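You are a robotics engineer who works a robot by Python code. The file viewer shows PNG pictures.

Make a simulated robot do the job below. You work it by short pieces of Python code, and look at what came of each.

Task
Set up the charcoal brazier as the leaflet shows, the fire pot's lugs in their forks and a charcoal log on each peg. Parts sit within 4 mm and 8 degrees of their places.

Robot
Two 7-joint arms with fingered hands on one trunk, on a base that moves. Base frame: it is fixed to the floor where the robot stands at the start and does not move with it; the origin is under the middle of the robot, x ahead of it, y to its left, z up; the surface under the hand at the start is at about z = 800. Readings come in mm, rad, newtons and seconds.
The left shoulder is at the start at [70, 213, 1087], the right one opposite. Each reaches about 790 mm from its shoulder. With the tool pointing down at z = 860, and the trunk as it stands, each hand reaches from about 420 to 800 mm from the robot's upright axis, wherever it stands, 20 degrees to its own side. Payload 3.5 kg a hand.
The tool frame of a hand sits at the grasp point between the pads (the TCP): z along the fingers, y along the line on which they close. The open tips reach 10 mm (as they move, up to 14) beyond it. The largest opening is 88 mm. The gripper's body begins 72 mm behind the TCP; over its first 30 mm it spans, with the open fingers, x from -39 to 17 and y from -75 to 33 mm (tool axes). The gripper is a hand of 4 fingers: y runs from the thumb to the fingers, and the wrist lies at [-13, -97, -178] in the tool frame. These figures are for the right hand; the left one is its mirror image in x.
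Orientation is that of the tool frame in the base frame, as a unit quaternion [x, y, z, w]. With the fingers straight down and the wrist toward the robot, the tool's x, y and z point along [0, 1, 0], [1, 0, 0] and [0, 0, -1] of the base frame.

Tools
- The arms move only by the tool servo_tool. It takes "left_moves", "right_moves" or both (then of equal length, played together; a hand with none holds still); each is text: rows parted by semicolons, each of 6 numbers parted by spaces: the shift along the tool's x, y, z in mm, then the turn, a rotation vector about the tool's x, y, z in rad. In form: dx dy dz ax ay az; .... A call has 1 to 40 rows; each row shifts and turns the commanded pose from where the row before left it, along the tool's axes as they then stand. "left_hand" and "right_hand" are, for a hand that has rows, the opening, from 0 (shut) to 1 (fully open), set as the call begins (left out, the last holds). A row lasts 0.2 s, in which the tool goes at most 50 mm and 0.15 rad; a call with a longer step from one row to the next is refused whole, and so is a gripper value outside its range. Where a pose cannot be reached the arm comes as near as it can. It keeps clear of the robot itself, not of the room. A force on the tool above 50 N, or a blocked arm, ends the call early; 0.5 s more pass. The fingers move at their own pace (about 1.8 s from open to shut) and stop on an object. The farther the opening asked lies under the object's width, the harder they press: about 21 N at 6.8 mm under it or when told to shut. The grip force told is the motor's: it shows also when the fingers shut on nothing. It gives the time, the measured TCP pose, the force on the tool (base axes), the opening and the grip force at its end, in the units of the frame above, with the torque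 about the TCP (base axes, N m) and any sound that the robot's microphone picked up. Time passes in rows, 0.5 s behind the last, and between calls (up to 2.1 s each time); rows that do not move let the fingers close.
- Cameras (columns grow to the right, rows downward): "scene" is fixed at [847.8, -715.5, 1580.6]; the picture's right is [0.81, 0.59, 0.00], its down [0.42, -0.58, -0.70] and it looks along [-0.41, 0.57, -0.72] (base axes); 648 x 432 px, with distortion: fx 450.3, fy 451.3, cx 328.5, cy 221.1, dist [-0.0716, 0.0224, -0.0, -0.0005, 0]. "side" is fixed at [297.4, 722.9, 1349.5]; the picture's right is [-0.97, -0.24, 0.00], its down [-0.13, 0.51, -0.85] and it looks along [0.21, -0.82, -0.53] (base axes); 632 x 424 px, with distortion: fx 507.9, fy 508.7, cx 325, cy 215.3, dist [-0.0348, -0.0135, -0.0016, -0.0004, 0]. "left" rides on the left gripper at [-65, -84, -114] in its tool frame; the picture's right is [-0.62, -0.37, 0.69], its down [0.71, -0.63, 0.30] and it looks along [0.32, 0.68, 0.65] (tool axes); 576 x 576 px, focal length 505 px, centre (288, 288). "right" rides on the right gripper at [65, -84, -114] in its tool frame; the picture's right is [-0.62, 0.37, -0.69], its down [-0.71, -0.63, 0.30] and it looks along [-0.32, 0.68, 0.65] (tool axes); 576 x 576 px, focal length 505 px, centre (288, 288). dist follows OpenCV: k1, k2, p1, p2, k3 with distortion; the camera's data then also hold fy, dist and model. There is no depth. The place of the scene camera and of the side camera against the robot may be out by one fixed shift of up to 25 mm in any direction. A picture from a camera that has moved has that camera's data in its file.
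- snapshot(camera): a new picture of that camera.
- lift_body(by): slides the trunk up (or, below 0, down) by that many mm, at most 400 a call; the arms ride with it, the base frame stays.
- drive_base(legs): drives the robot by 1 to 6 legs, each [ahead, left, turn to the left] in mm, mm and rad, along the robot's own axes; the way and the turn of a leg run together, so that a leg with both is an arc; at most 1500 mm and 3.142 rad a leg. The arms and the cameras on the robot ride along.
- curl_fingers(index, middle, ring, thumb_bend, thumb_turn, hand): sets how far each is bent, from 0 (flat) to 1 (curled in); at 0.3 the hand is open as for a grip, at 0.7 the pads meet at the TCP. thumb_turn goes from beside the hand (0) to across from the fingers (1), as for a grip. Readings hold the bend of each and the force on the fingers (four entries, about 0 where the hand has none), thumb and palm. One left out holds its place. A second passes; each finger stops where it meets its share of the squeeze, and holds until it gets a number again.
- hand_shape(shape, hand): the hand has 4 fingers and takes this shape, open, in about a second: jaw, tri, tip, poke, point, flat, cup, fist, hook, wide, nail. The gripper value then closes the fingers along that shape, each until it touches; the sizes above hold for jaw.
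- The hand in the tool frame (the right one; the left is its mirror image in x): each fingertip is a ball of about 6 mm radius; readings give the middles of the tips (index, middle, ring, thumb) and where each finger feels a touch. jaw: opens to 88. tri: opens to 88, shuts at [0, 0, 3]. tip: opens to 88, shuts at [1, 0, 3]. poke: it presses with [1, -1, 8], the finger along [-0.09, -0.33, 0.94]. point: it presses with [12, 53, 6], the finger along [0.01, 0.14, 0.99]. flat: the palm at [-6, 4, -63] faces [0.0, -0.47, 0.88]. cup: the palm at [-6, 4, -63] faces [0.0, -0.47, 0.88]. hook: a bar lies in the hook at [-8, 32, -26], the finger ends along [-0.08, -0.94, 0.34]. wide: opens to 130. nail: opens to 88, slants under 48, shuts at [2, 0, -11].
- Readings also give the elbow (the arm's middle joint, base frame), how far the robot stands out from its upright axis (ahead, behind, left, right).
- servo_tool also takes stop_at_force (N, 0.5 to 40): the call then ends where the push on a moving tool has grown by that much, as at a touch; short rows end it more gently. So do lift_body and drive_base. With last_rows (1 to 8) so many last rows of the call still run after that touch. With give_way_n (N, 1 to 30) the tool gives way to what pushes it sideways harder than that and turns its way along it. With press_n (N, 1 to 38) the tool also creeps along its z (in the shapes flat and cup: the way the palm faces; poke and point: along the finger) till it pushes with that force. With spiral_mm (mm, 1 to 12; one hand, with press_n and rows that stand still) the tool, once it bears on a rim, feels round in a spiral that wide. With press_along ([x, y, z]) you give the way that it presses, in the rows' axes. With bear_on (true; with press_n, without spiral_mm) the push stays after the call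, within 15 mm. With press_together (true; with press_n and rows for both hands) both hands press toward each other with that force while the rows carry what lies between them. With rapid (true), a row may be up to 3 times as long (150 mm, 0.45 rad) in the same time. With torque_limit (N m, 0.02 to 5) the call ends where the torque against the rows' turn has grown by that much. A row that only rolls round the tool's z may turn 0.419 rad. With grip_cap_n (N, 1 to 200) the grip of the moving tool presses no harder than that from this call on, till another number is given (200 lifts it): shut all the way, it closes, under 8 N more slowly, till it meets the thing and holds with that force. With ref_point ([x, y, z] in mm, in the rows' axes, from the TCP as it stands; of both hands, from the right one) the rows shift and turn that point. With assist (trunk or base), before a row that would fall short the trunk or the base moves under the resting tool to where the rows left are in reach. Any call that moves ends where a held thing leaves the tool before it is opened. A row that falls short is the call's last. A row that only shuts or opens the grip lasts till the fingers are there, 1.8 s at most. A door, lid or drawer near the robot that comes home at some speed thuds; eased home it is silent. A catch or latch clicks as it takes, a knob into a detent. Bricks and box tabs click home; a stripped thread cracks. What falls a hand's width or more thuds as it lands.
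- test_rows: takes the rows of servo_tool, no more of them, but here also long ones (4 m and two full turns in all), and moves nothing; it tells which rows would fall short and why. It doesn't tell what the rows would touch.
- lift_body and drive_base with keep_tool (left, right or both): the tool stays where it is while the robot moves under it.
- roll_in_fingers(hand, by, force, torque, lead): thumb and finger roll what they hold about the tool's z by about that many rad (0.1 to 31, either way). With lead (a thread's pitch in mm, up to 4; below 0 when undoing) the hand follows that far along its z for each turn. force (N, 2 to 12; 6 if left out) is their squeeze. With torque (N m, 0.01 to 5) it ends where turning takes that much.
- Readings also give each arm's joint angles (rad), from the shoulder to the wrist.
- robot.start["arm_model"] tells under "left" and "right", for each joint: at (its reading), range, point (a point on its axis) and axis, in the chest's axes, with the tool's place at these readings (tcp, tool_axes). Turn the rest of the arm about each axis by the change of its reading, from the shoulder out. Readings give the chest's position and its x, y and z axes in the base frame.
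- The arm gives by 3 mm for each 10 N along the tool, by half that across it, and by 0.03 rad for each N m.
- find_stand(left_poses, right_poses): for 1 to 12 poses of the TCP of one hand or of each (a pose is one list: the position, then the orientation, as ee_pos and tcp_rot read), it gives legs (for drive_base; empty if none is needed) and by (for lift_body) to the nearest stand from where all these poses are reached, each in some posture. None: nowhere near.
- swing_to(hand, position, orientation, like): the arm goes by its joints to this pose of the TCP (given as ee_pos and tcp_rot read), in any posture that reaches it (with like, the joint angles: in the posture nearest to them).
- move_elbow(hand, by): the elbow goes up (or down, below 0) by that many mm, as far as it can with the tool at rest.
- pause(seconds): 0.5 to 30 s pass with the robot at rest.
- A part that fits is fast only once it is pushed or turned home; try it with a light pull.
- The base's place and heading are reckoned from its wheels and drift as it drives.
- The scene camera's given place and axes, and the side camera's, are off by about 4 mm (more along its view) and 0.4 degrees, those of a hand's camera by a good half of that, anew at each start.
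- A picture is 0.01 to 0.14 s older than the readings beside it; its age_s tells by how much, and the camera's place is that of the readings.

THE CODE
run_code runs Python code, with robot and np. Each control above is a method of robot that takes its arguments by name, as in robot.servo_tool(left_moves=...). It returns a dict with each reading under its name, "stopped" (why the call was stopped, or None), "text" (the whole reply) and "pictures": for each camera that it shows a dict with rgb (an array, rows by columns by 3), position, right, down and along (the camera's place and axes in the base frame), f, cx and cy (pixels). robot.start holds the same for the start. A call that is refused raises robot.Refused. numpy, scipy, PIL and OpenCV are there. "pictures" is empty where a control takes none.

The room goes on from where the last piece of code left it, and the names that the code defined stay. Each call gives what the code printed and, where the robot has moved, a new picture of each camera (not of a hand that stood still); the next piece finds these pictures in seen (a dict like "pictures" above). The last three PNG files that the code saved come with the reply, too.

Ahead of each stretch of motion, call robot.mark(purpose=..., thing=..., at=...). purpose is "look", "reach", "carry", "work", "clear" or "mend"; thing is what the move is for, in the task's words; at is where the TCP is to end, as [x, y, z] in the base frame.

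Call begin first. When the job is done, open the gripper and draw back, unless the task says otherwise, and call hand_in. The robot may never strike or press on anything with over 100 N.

Request:
begin()

```text
The code runs in /workdir/runs/start0.
clock: 0.0
left_ee_pos: [488.7, 114.6, 1078.2]
left_tcp_rot: [0.708, 0.706, 0.0, -0.001]
left_ft_force: [-0.6, -0.6, -0.9]
left_moment: [-0.01, 0.0, 0.01]
left_grip_width: 87.5
left_finger_force: 0.1
left_shape: jaw
left_bend: [0.3, 0.3, 0.3, 0.3, 0.97]
left_finger forces: [0.1, 0.1, 0.1, 0.0, 0.1, 0.1]
left_fingertips: [[-4.8, 48.9, 2.1], [9.4, 49.9, 2.8], [23.1, 49.7, -0.4], [0.7, -49.8, 0.3]]
left_joint angles: [2.897, 0.216, 0.611, 1.953, 0.639, -0.37, 0.01]
left_elbow: [163.1, 261.0, 1364.2]
right_ee_pos: [427.0, -366.2, 1120.7]
right_tcp_rot: [0.707, 0.707, -0.001, -0.001]
right_ft_force: [0.2, 0.2, 0.3]
right_moment: [-0.01, 0.01, -0.03]
right_grip_width: 87.5
right_finger_force: 0.1
right_shape: jaw
right_bend: [0.3, 0.3, 0.3, 0.3, 0.97]
right_finger forces: [0.0, 0.0, 0.1, 0.0, 0.1, 0.1]
right_fingertips: [[5.2, 49.5, 2.0], [-8.5, 49.7, 3.0], [-23.4, 49.9, 0.4], [-0.7, -50.5, 0.5]]
right_joint angles: [2.922, -0.18, -0.998, 1.927, -0.935, -0.508, -0.14]
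right_elbow: [149.0, -184.6, 1372.0]
trunk travel left (down, up): [-650.0, 190.0]
robot x, y, heading: [-2.3, -4.7, 0.004]
stands out: [554.0, 265.0, 325.0, 419.0]
chest position: [1.7, 0.1, 1085.2]
chest axes: [[1.0, 0.0, -0.0022], [0.0, 1.0, 0.0004], [0.0022, -0.0004, 1.0]]
at 0 s; pictures: scene, right, left, side
```

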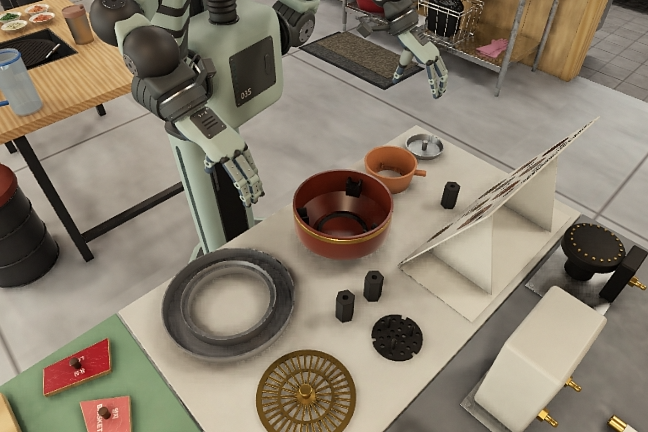

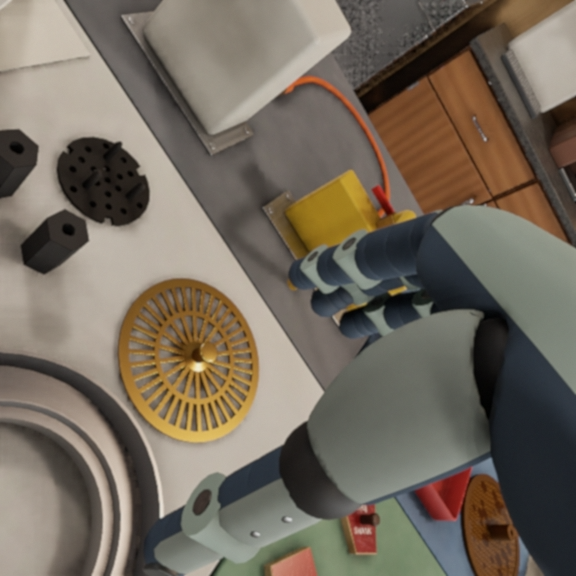

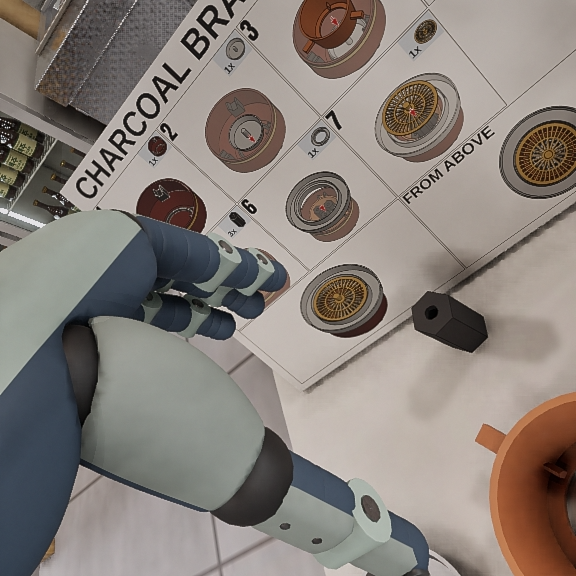

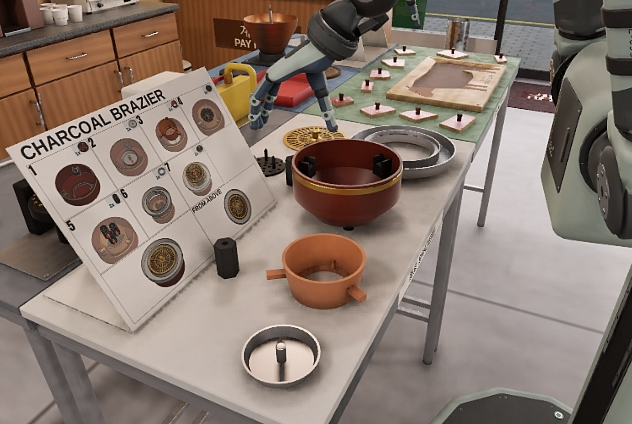

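```python
from PIL import Image
import cv2, os
print(robot.start.keys())
P=robot.start['pictures']
for k,v in P.items():
    print(k,{a:(b if a!='rgb' else b.shape) for a,b in v.items()})
def crop(img,box,s,name):
    im=Image.fromarray(img).crop(box)
    im=im.resize((int(im.width*s),int(im.height*s)),Image.LANCZOS); im.save(name); return im
crop(P['side']['rgb'],(0,55,290,345),4,'a.png')
crop(P['left']['rgb'],(60,0,576,400),2.4,'b.png')
crop(P['scene']['rgb'],(140,110,500,432),3.4,'c.png')
print(robot.start['arm_model'])
print([m for m in dir(robot) if not m.startswith('_')])
```

```text
dict_keys(['stopped', 'text', 'clock', 'left_ee_pos', 'left_tcp_rot', 'left_ft_force', 'left_moment', 'left_grip_width', 'left_finger_force', 'left_shape', 'left_bend', 'left_finger forces', 'left_fingertips', 'left_joint angles', 'left_elbow', 'right_ee_pos', 'right_tcp_rot', 'right_ft_force', 'right_moment', 'right_grip_width', 'right_finger_force', 'right_shape', 'right_bend', 'right_finger forces', 'right_fingertips', 'right_joint angles', 'right_elbow', 'trunk travel left (down, up)', 'robot x, y, heading', 'stands out', 'chest position', 'chest axes', 'pictures', 'arm_model'])
scene {'position': array([ 847.8, -715.5, 1580.6]), 'right': array([0.8101, 0.5863, 0.    ]), 'down': array([ 0.4201, -0.5804, -0.6977]), 'along': array([-0.4091,  0.5652, -0.7164]), 'f': 450.3, 'cx': 328.5, 'cy': 221.1, 'fy': 451.3, 'dist': array([-0.0716,  0.0224, -0.    , -0.0005,  0.    ]), 'model': 'radial', 'age_s': 0.032, 'rgb': (432, 648, 3)}
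right {'position': array([ 342. , -302.5, 1234.2]), 'right': array([ 0.3686, -0.6213,  0.6914]), 'down': array([-0.6306, -0.7136, -0.3051]), 'along': array([ 0.683 , -0.3236, -0.6548]), 'f': 504.8, 'cx': 288.0, 'cy': 288.0, 'age_s': 0.034, 'rgb': (576, 576, 3)}
left {'position': array([ 406.1,   49.1, 1192.9]), 'right': array([-0.3683, -0.6196, -0.6931]), 'down': array([-0.6318,  0.7137, -0.3023]), 'along': array([ 0.6821,  0.3265, -0.6544]), 'f': 504.8, 'cx': 288.0, 'cy': 288.0, 'age_s': 0.038, 'rgb': (576, 576, 3)}
side {'position': array([ 297.4,  722.9, 1349.5]), 'right': array([-0.9697, -0.2443,  0.    ]), 'down': array([-0.129 ,  0.5121, -0.8492]), 'along': array([ 0.2075, -0.8234, -0.5281]), 'f': 507.9, 'cx': 325.0, 'cy': 215.3, 'fy': 508.7, 'dist': array([-0.0348, -0.0135, -0.0016, -0.0004,  0.    ]), 'model': 'radial', 'age_s': 0.039, 'rgb': (424, 632, 3)}
{'left': {'at': [2.89742, 0.2166, 0.61017, 1.95233, 0.63931, -0.36949, 0.00977], 'range': [[-1.15192, 2.96706], [-0.40143, 2.56563], [-2.56563, 2.56563], [0.03491, 2.51327], [-1.46608, 1.46608], [-2.00713, 2.00713], [-3.00197, 3.00197]], 'point': [[67.6, 145.8, 0.3], [67.6, 213.3, 0.2], [88.3, 232.4, 84.2], [160.5, 260.7, 277.8], [326.0, 127.5, 208.4], [387.6, 127.3, 170.5], [420.8, 127.2, 126.7]], 'axis': [[0.0, -1.0, 0.0004], [-0.9709, 0.0001, 0.2395], [-0.2339, -0.2152, -0.9481], [0.5142, 0.8002, -0.3085], [0.5244, -0.0087, 0.8514], [-0.0077, -1.0, -0.0054], [-0.6046, 0.0003, 0.7965]], 'slides': [False, False, False, False, False, False, False], 'tcp': [485.1, 114.6, -7.0], 'tool_axes': [[0.0, 1.0, -0.0005], [1.0, 0.0, 0.0035], [0.0035, -0.0005, -1.0]]}, 'right': {'at': [2.92186, -0.17925, -0.99815, 1.92702, -0.93567, -0.50841, -0.13963], 'range': [[-1.15192, 2.96706], [-0.40143, 2.56563], [-2.56563, 2.56563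], [0.03491, 2.51327], [-1.46608, 1.46608], [-2.00713, 2.00713], [-3.00197, 3.00197]], 'point': [[67.6, -145.0, 0.4], [67.6, -212.4, 0.4], [86.4, -196.6, 85.5], [146.4, -183.6, 284.8], [258.0, -372.7, 243.0], [324.0, -377.6, 213.8], [357.2, -377.6, 170.0]], 'axis': [[0.0, -1.0, 0.0004], [0.9765, -0.0001, -0.2157], [0.2123, 0.1786, 0.9607], [0.7999, 0.533, -0.2759], [-0.3948, 0.121, -0.9108], [-0.1106, -0.9903, -0.0836], [0.6045, -0.0002, -0.7966]], 'slides': [False, False, False, False, False, False, False], 'tcp': [421.5, -365.1, 36.3], 'tool_axes': [[-0.0003, 1.0, -0.0005], [1.0, 0.0003, 0.0034], [0.0034, -0.0005, -1.0]]}}
['Refused', 'start']
at 0 s; pictures: a.png, b.png, c.png
```

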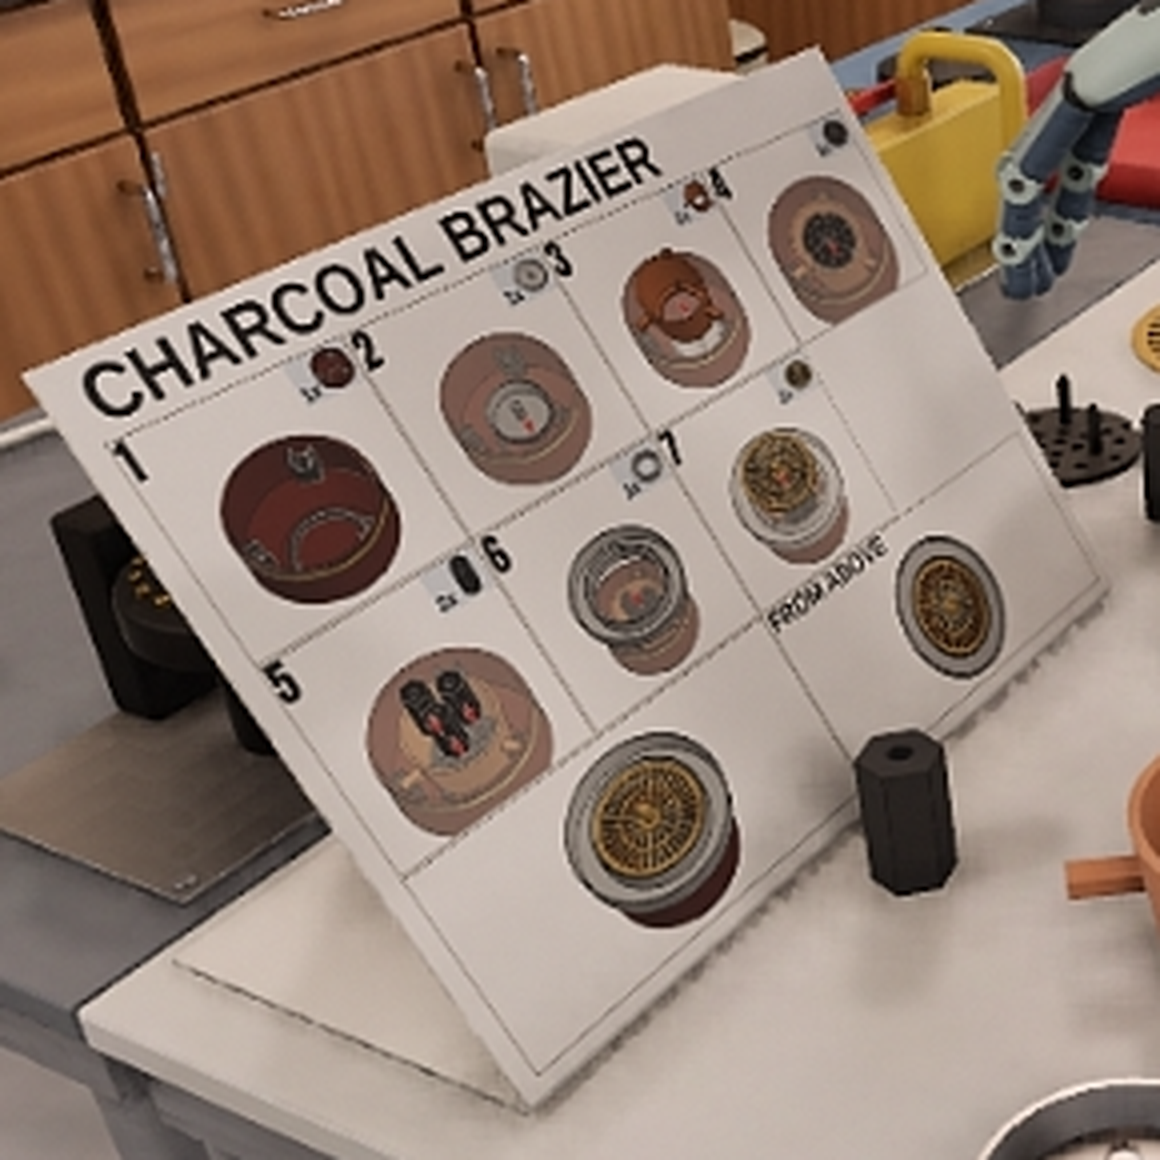

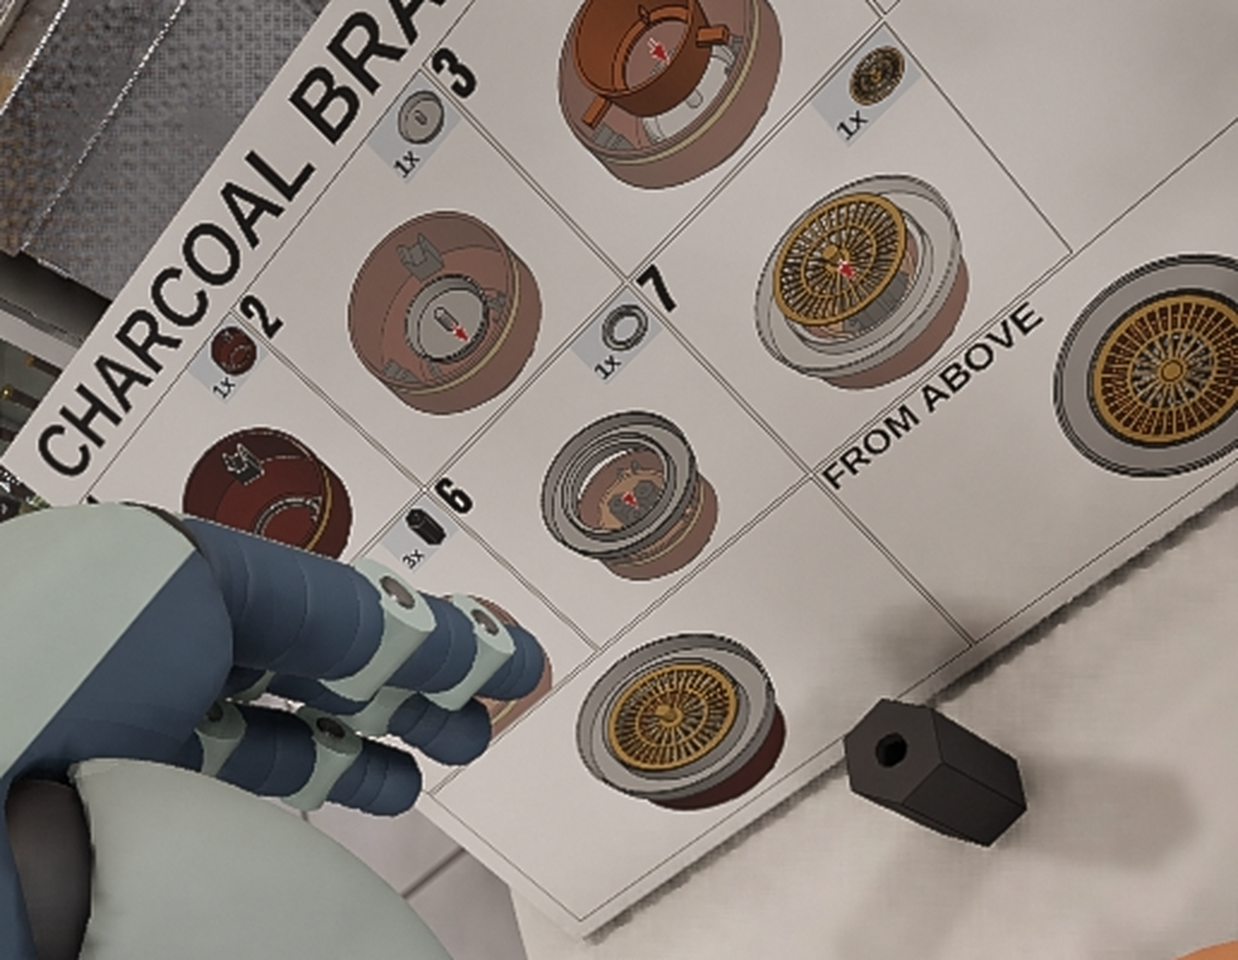

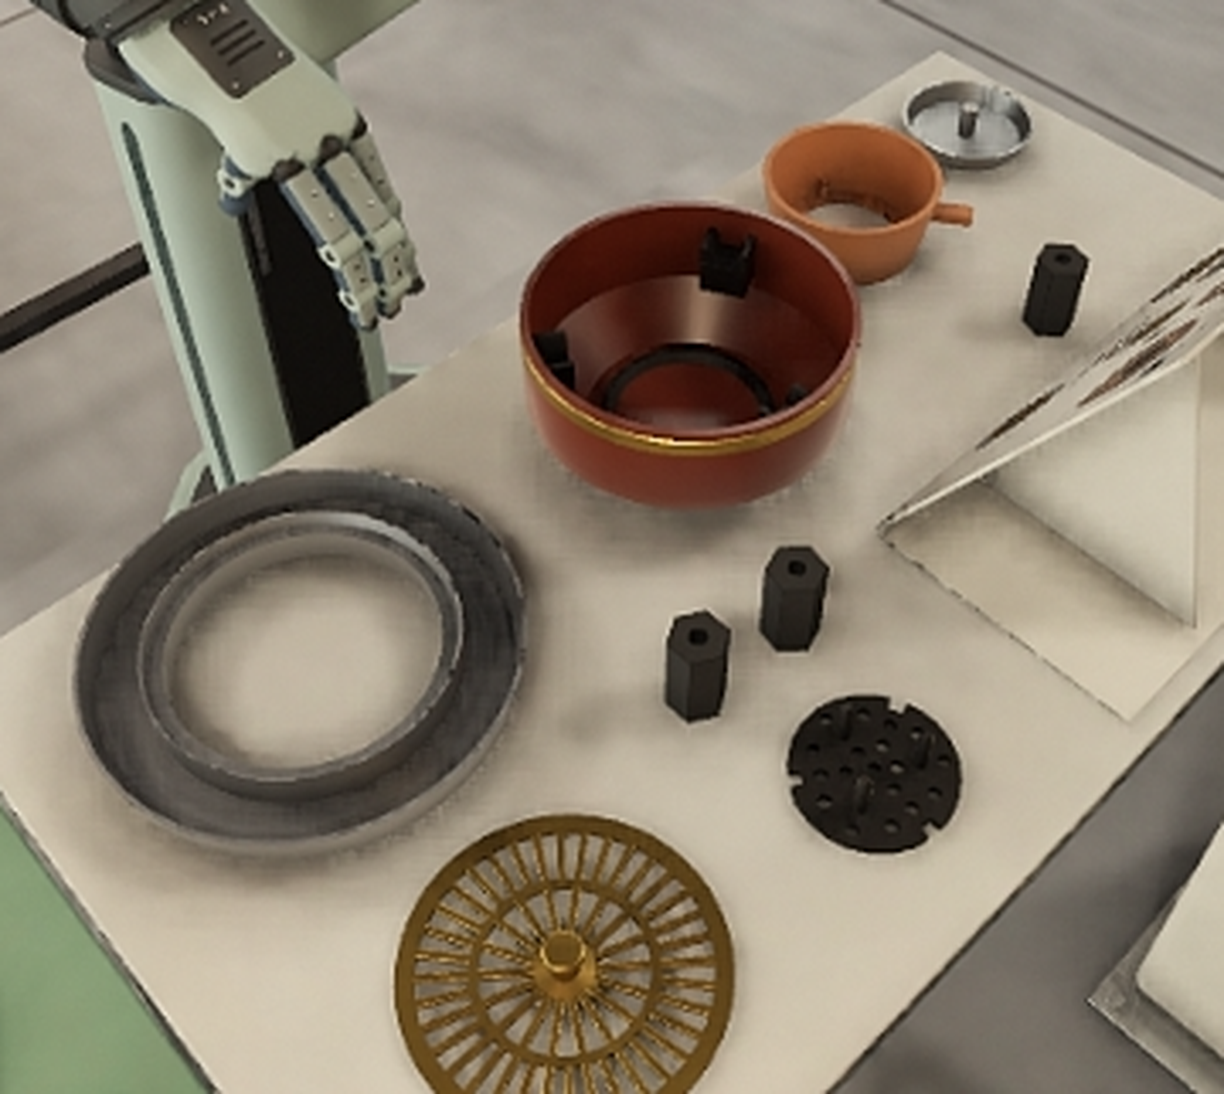

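```python
def snap(cam,n=1):
    ims=[]
    for i in range(n):
        r=robot.snapshot(camera=cam); p=r['pictures'][cam]; ims.append(p['rgb'].astype(np.float32))
    p=dict(p); p['rgb']=np.clip(np.mean(ims,0)+.5,0,255).astype(np.uint8); return p
S0={c:snap(c,6) for c in ['scene','side','left','right']}
def crop(img,box,s,name,gamma=1.0,grid=0):
    a=img
    if gamma!=1: a=(255*(img/255.)**gamma).astype(np.uint8)
    im=Image.fromarray(a).crop(box)
    im=im.resize((int(im.width*s),int(im.height*s)),Image.BICUBIC)
    if grid:
        from PIL import ImageDraw
        d=ImageDraw.Draw(im)
        for x in range((box[0]//grid+1)*grid,box[2],grid):
            X=(x+.5-box[0])*s; d.line([(X,0),(X,8)],fill=(0,255,255)); d.text((X+2,8),str(x),fill=(0,255,255))
        for y in range((box[1]//grid+1)*grid,box[3],grid):
            Y=(y+.5-box[1])*s; d.line([(0,Y),(8,Y)],fill=(0,255,255)); d.text((10,Y-4),str(y),fill=(0,255,255))
    if name: im.save(name)
    return im
crop(S0['side']['rgb'],(200,210,400,400),6,'a.png',0.8,10)
crop(S0['side']['rgb'],(245,110,465,240),6,'b.png',0.7,10)
crop(S0['scene']['rgb'],(280,120,470,270),6.5,'c.png',0.7,10)
print(robot.snapshot(camera='side')['text'])
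```

```text
taken
at 0 s; pictures: a.png, b.png, c.png
```

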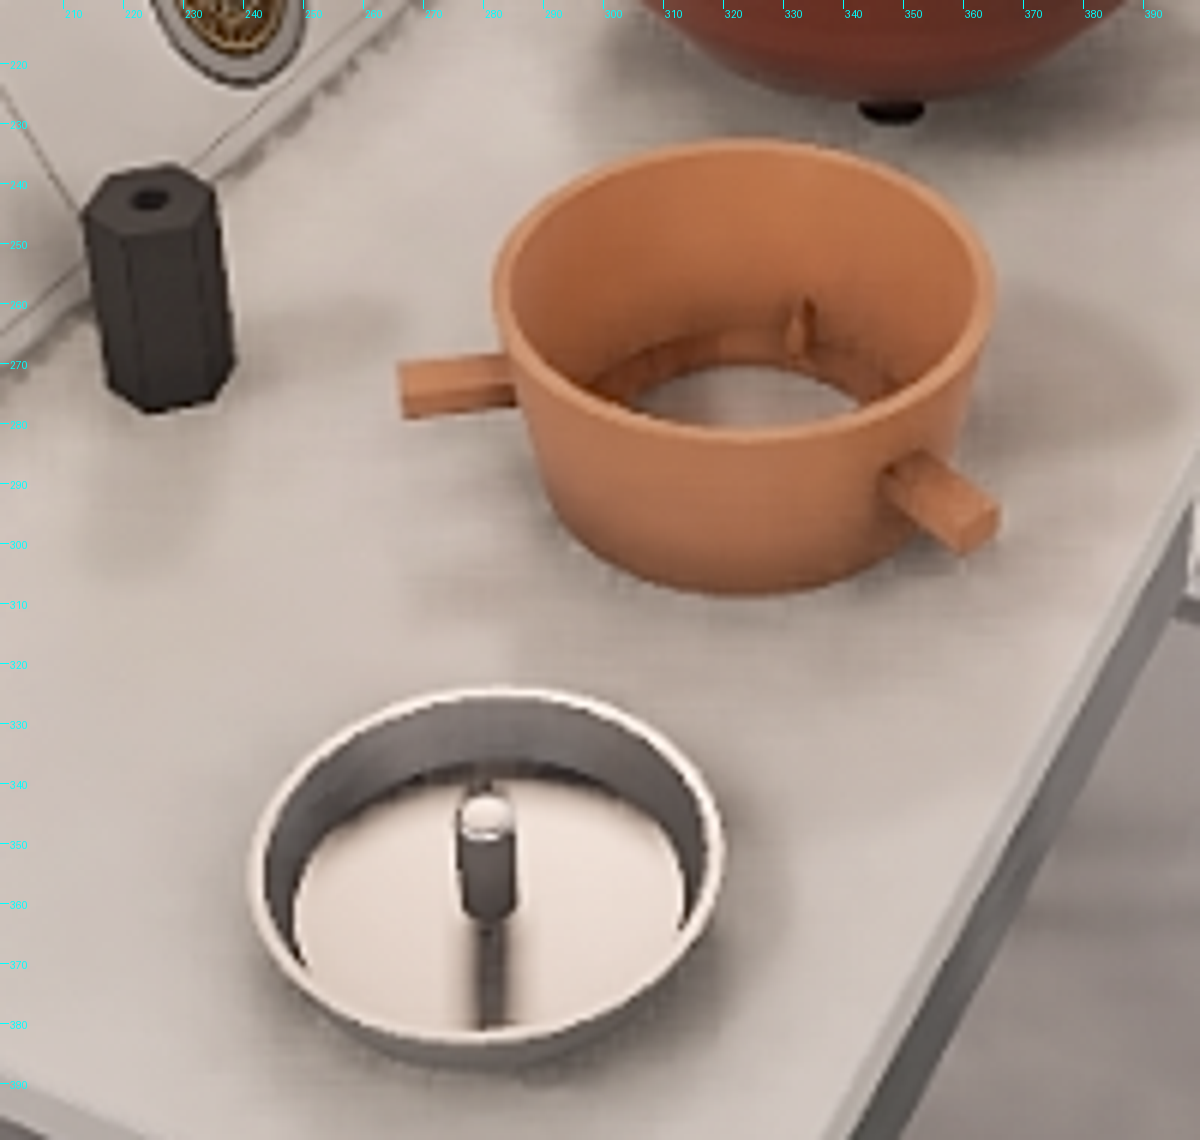

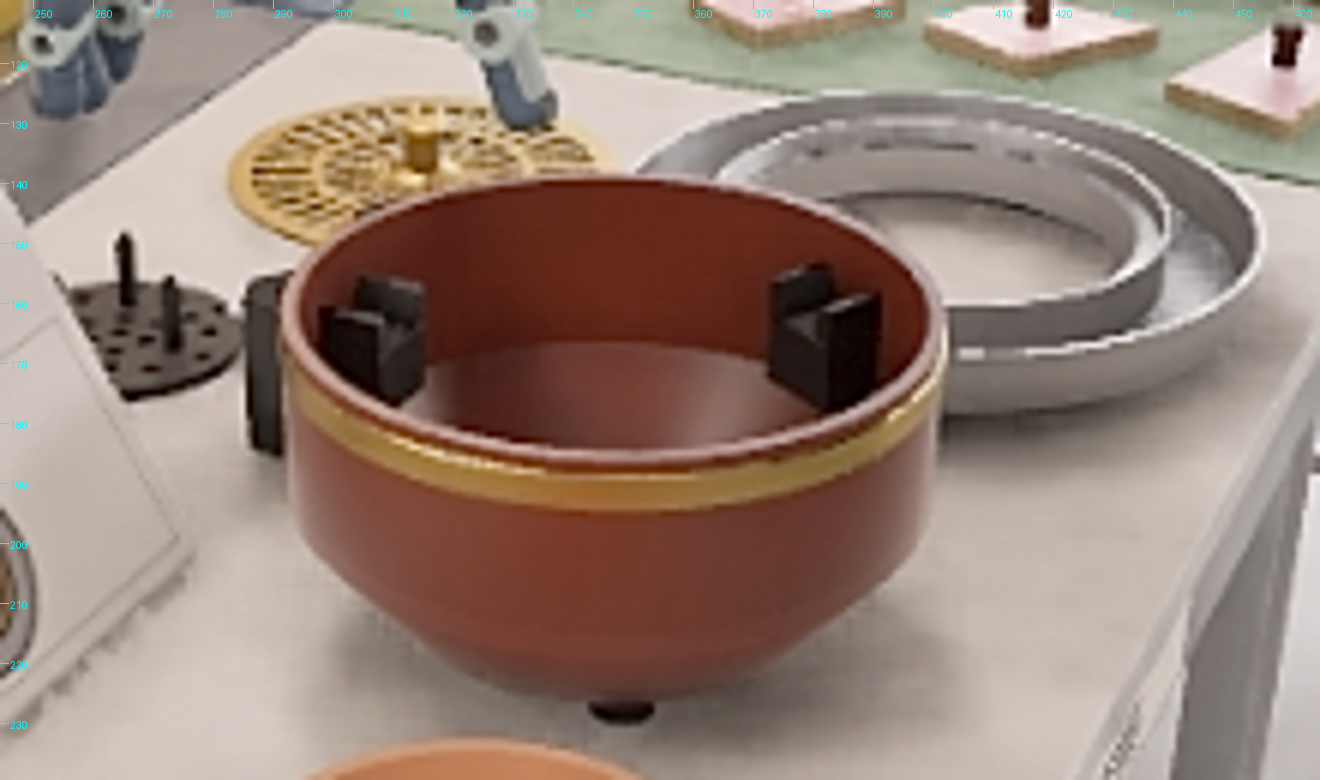

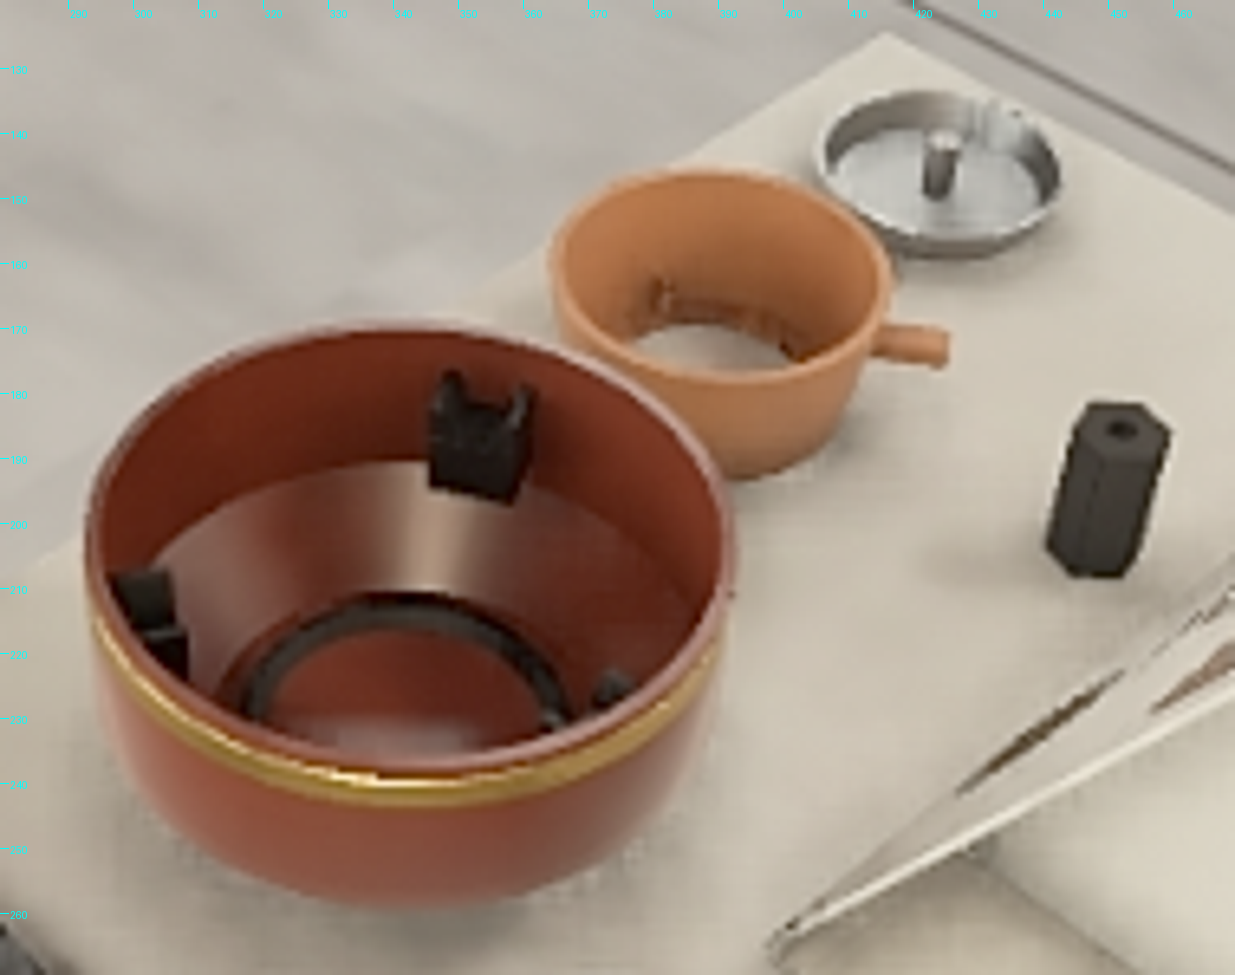

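```python
crop(S0['right']['rgb'],(0,110,280,460),3.6,'a.png',0.55,20)
crop(S0['scene']['rgb'],(320,260,440,375),10,'b.png',0.55,10)
crop(S0['left']['rgb'],(380,270,576,576),4,'c.png',0.7,20)
```

```text
at 0 s; pictures: a.png, b.png, c.png
```

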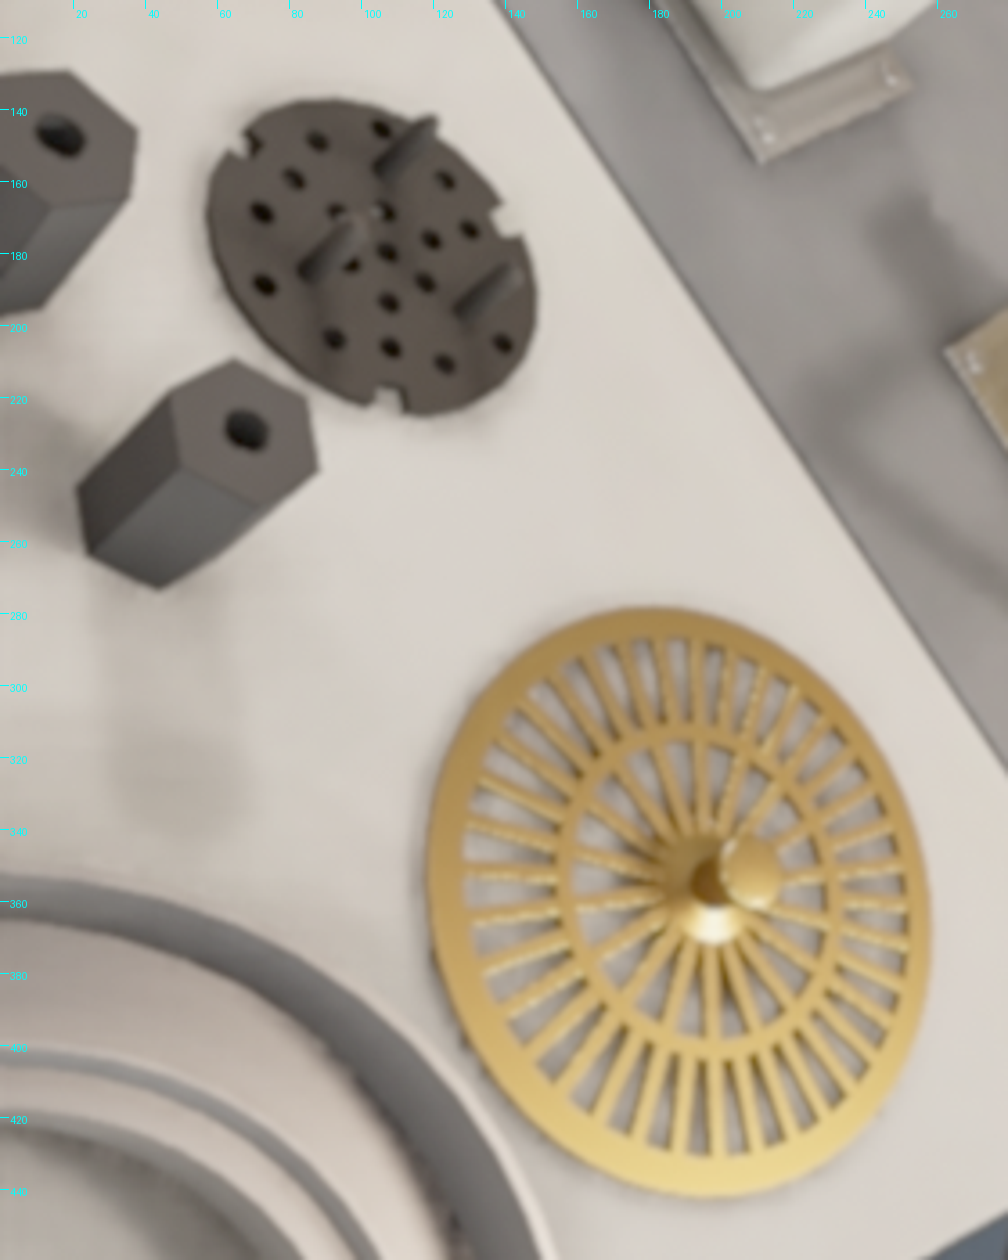

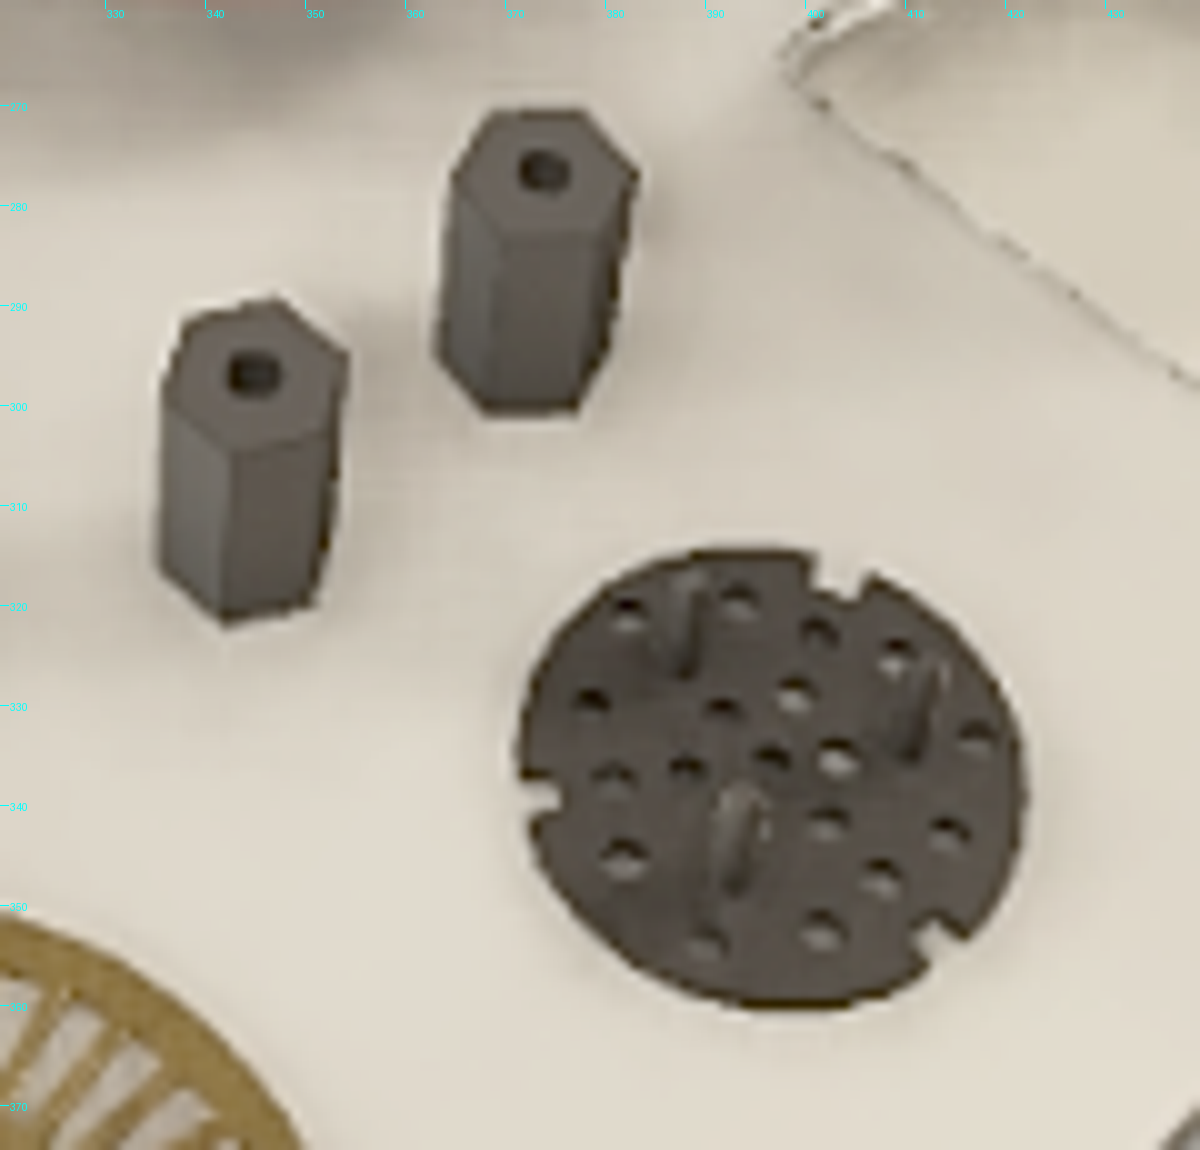

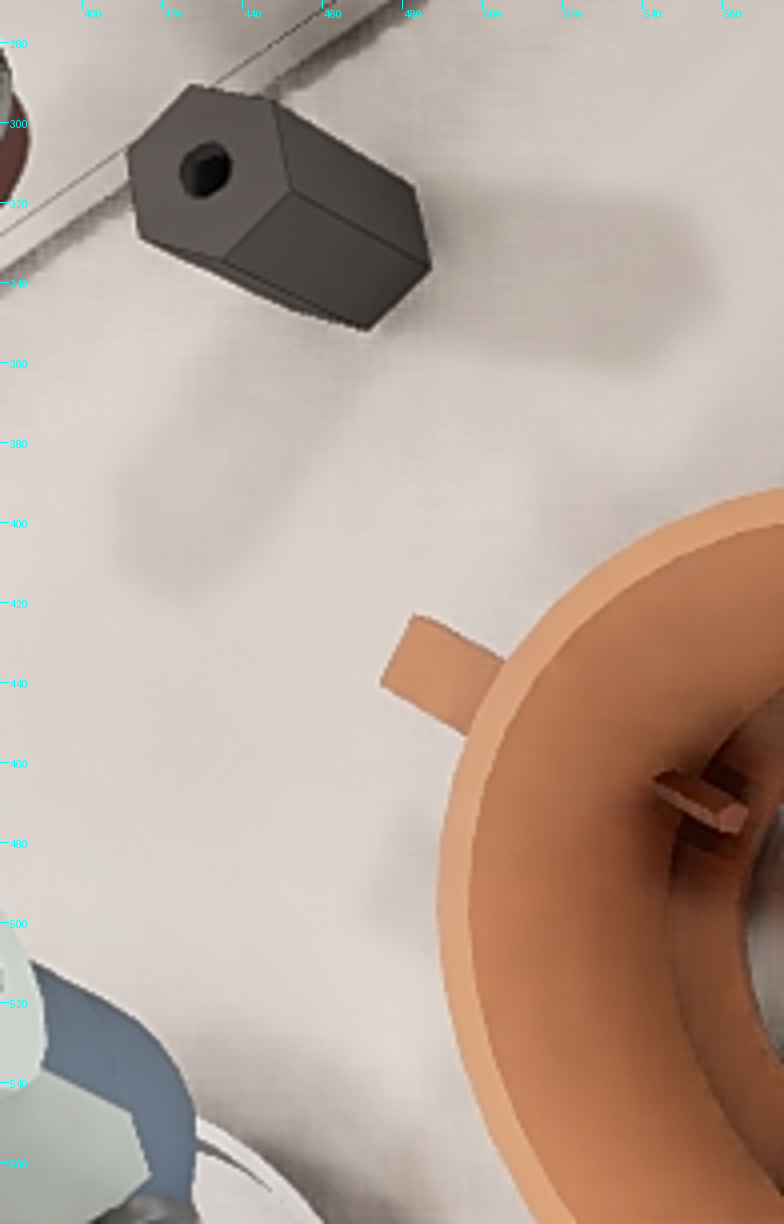

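```python
crop(S0['left']['rgb'],(190,0,480,180),4.6,'a.png',0.8)
crop(S0['left']['rgb'],(270,60,576,345),4.2,'b.png',0.8)
crop(S0['side']['rgb'],(45,85,235,275),6.5,'c.png',0.8)
```

```text
at 0 s; pictures: a.png, b.png, c.png
```

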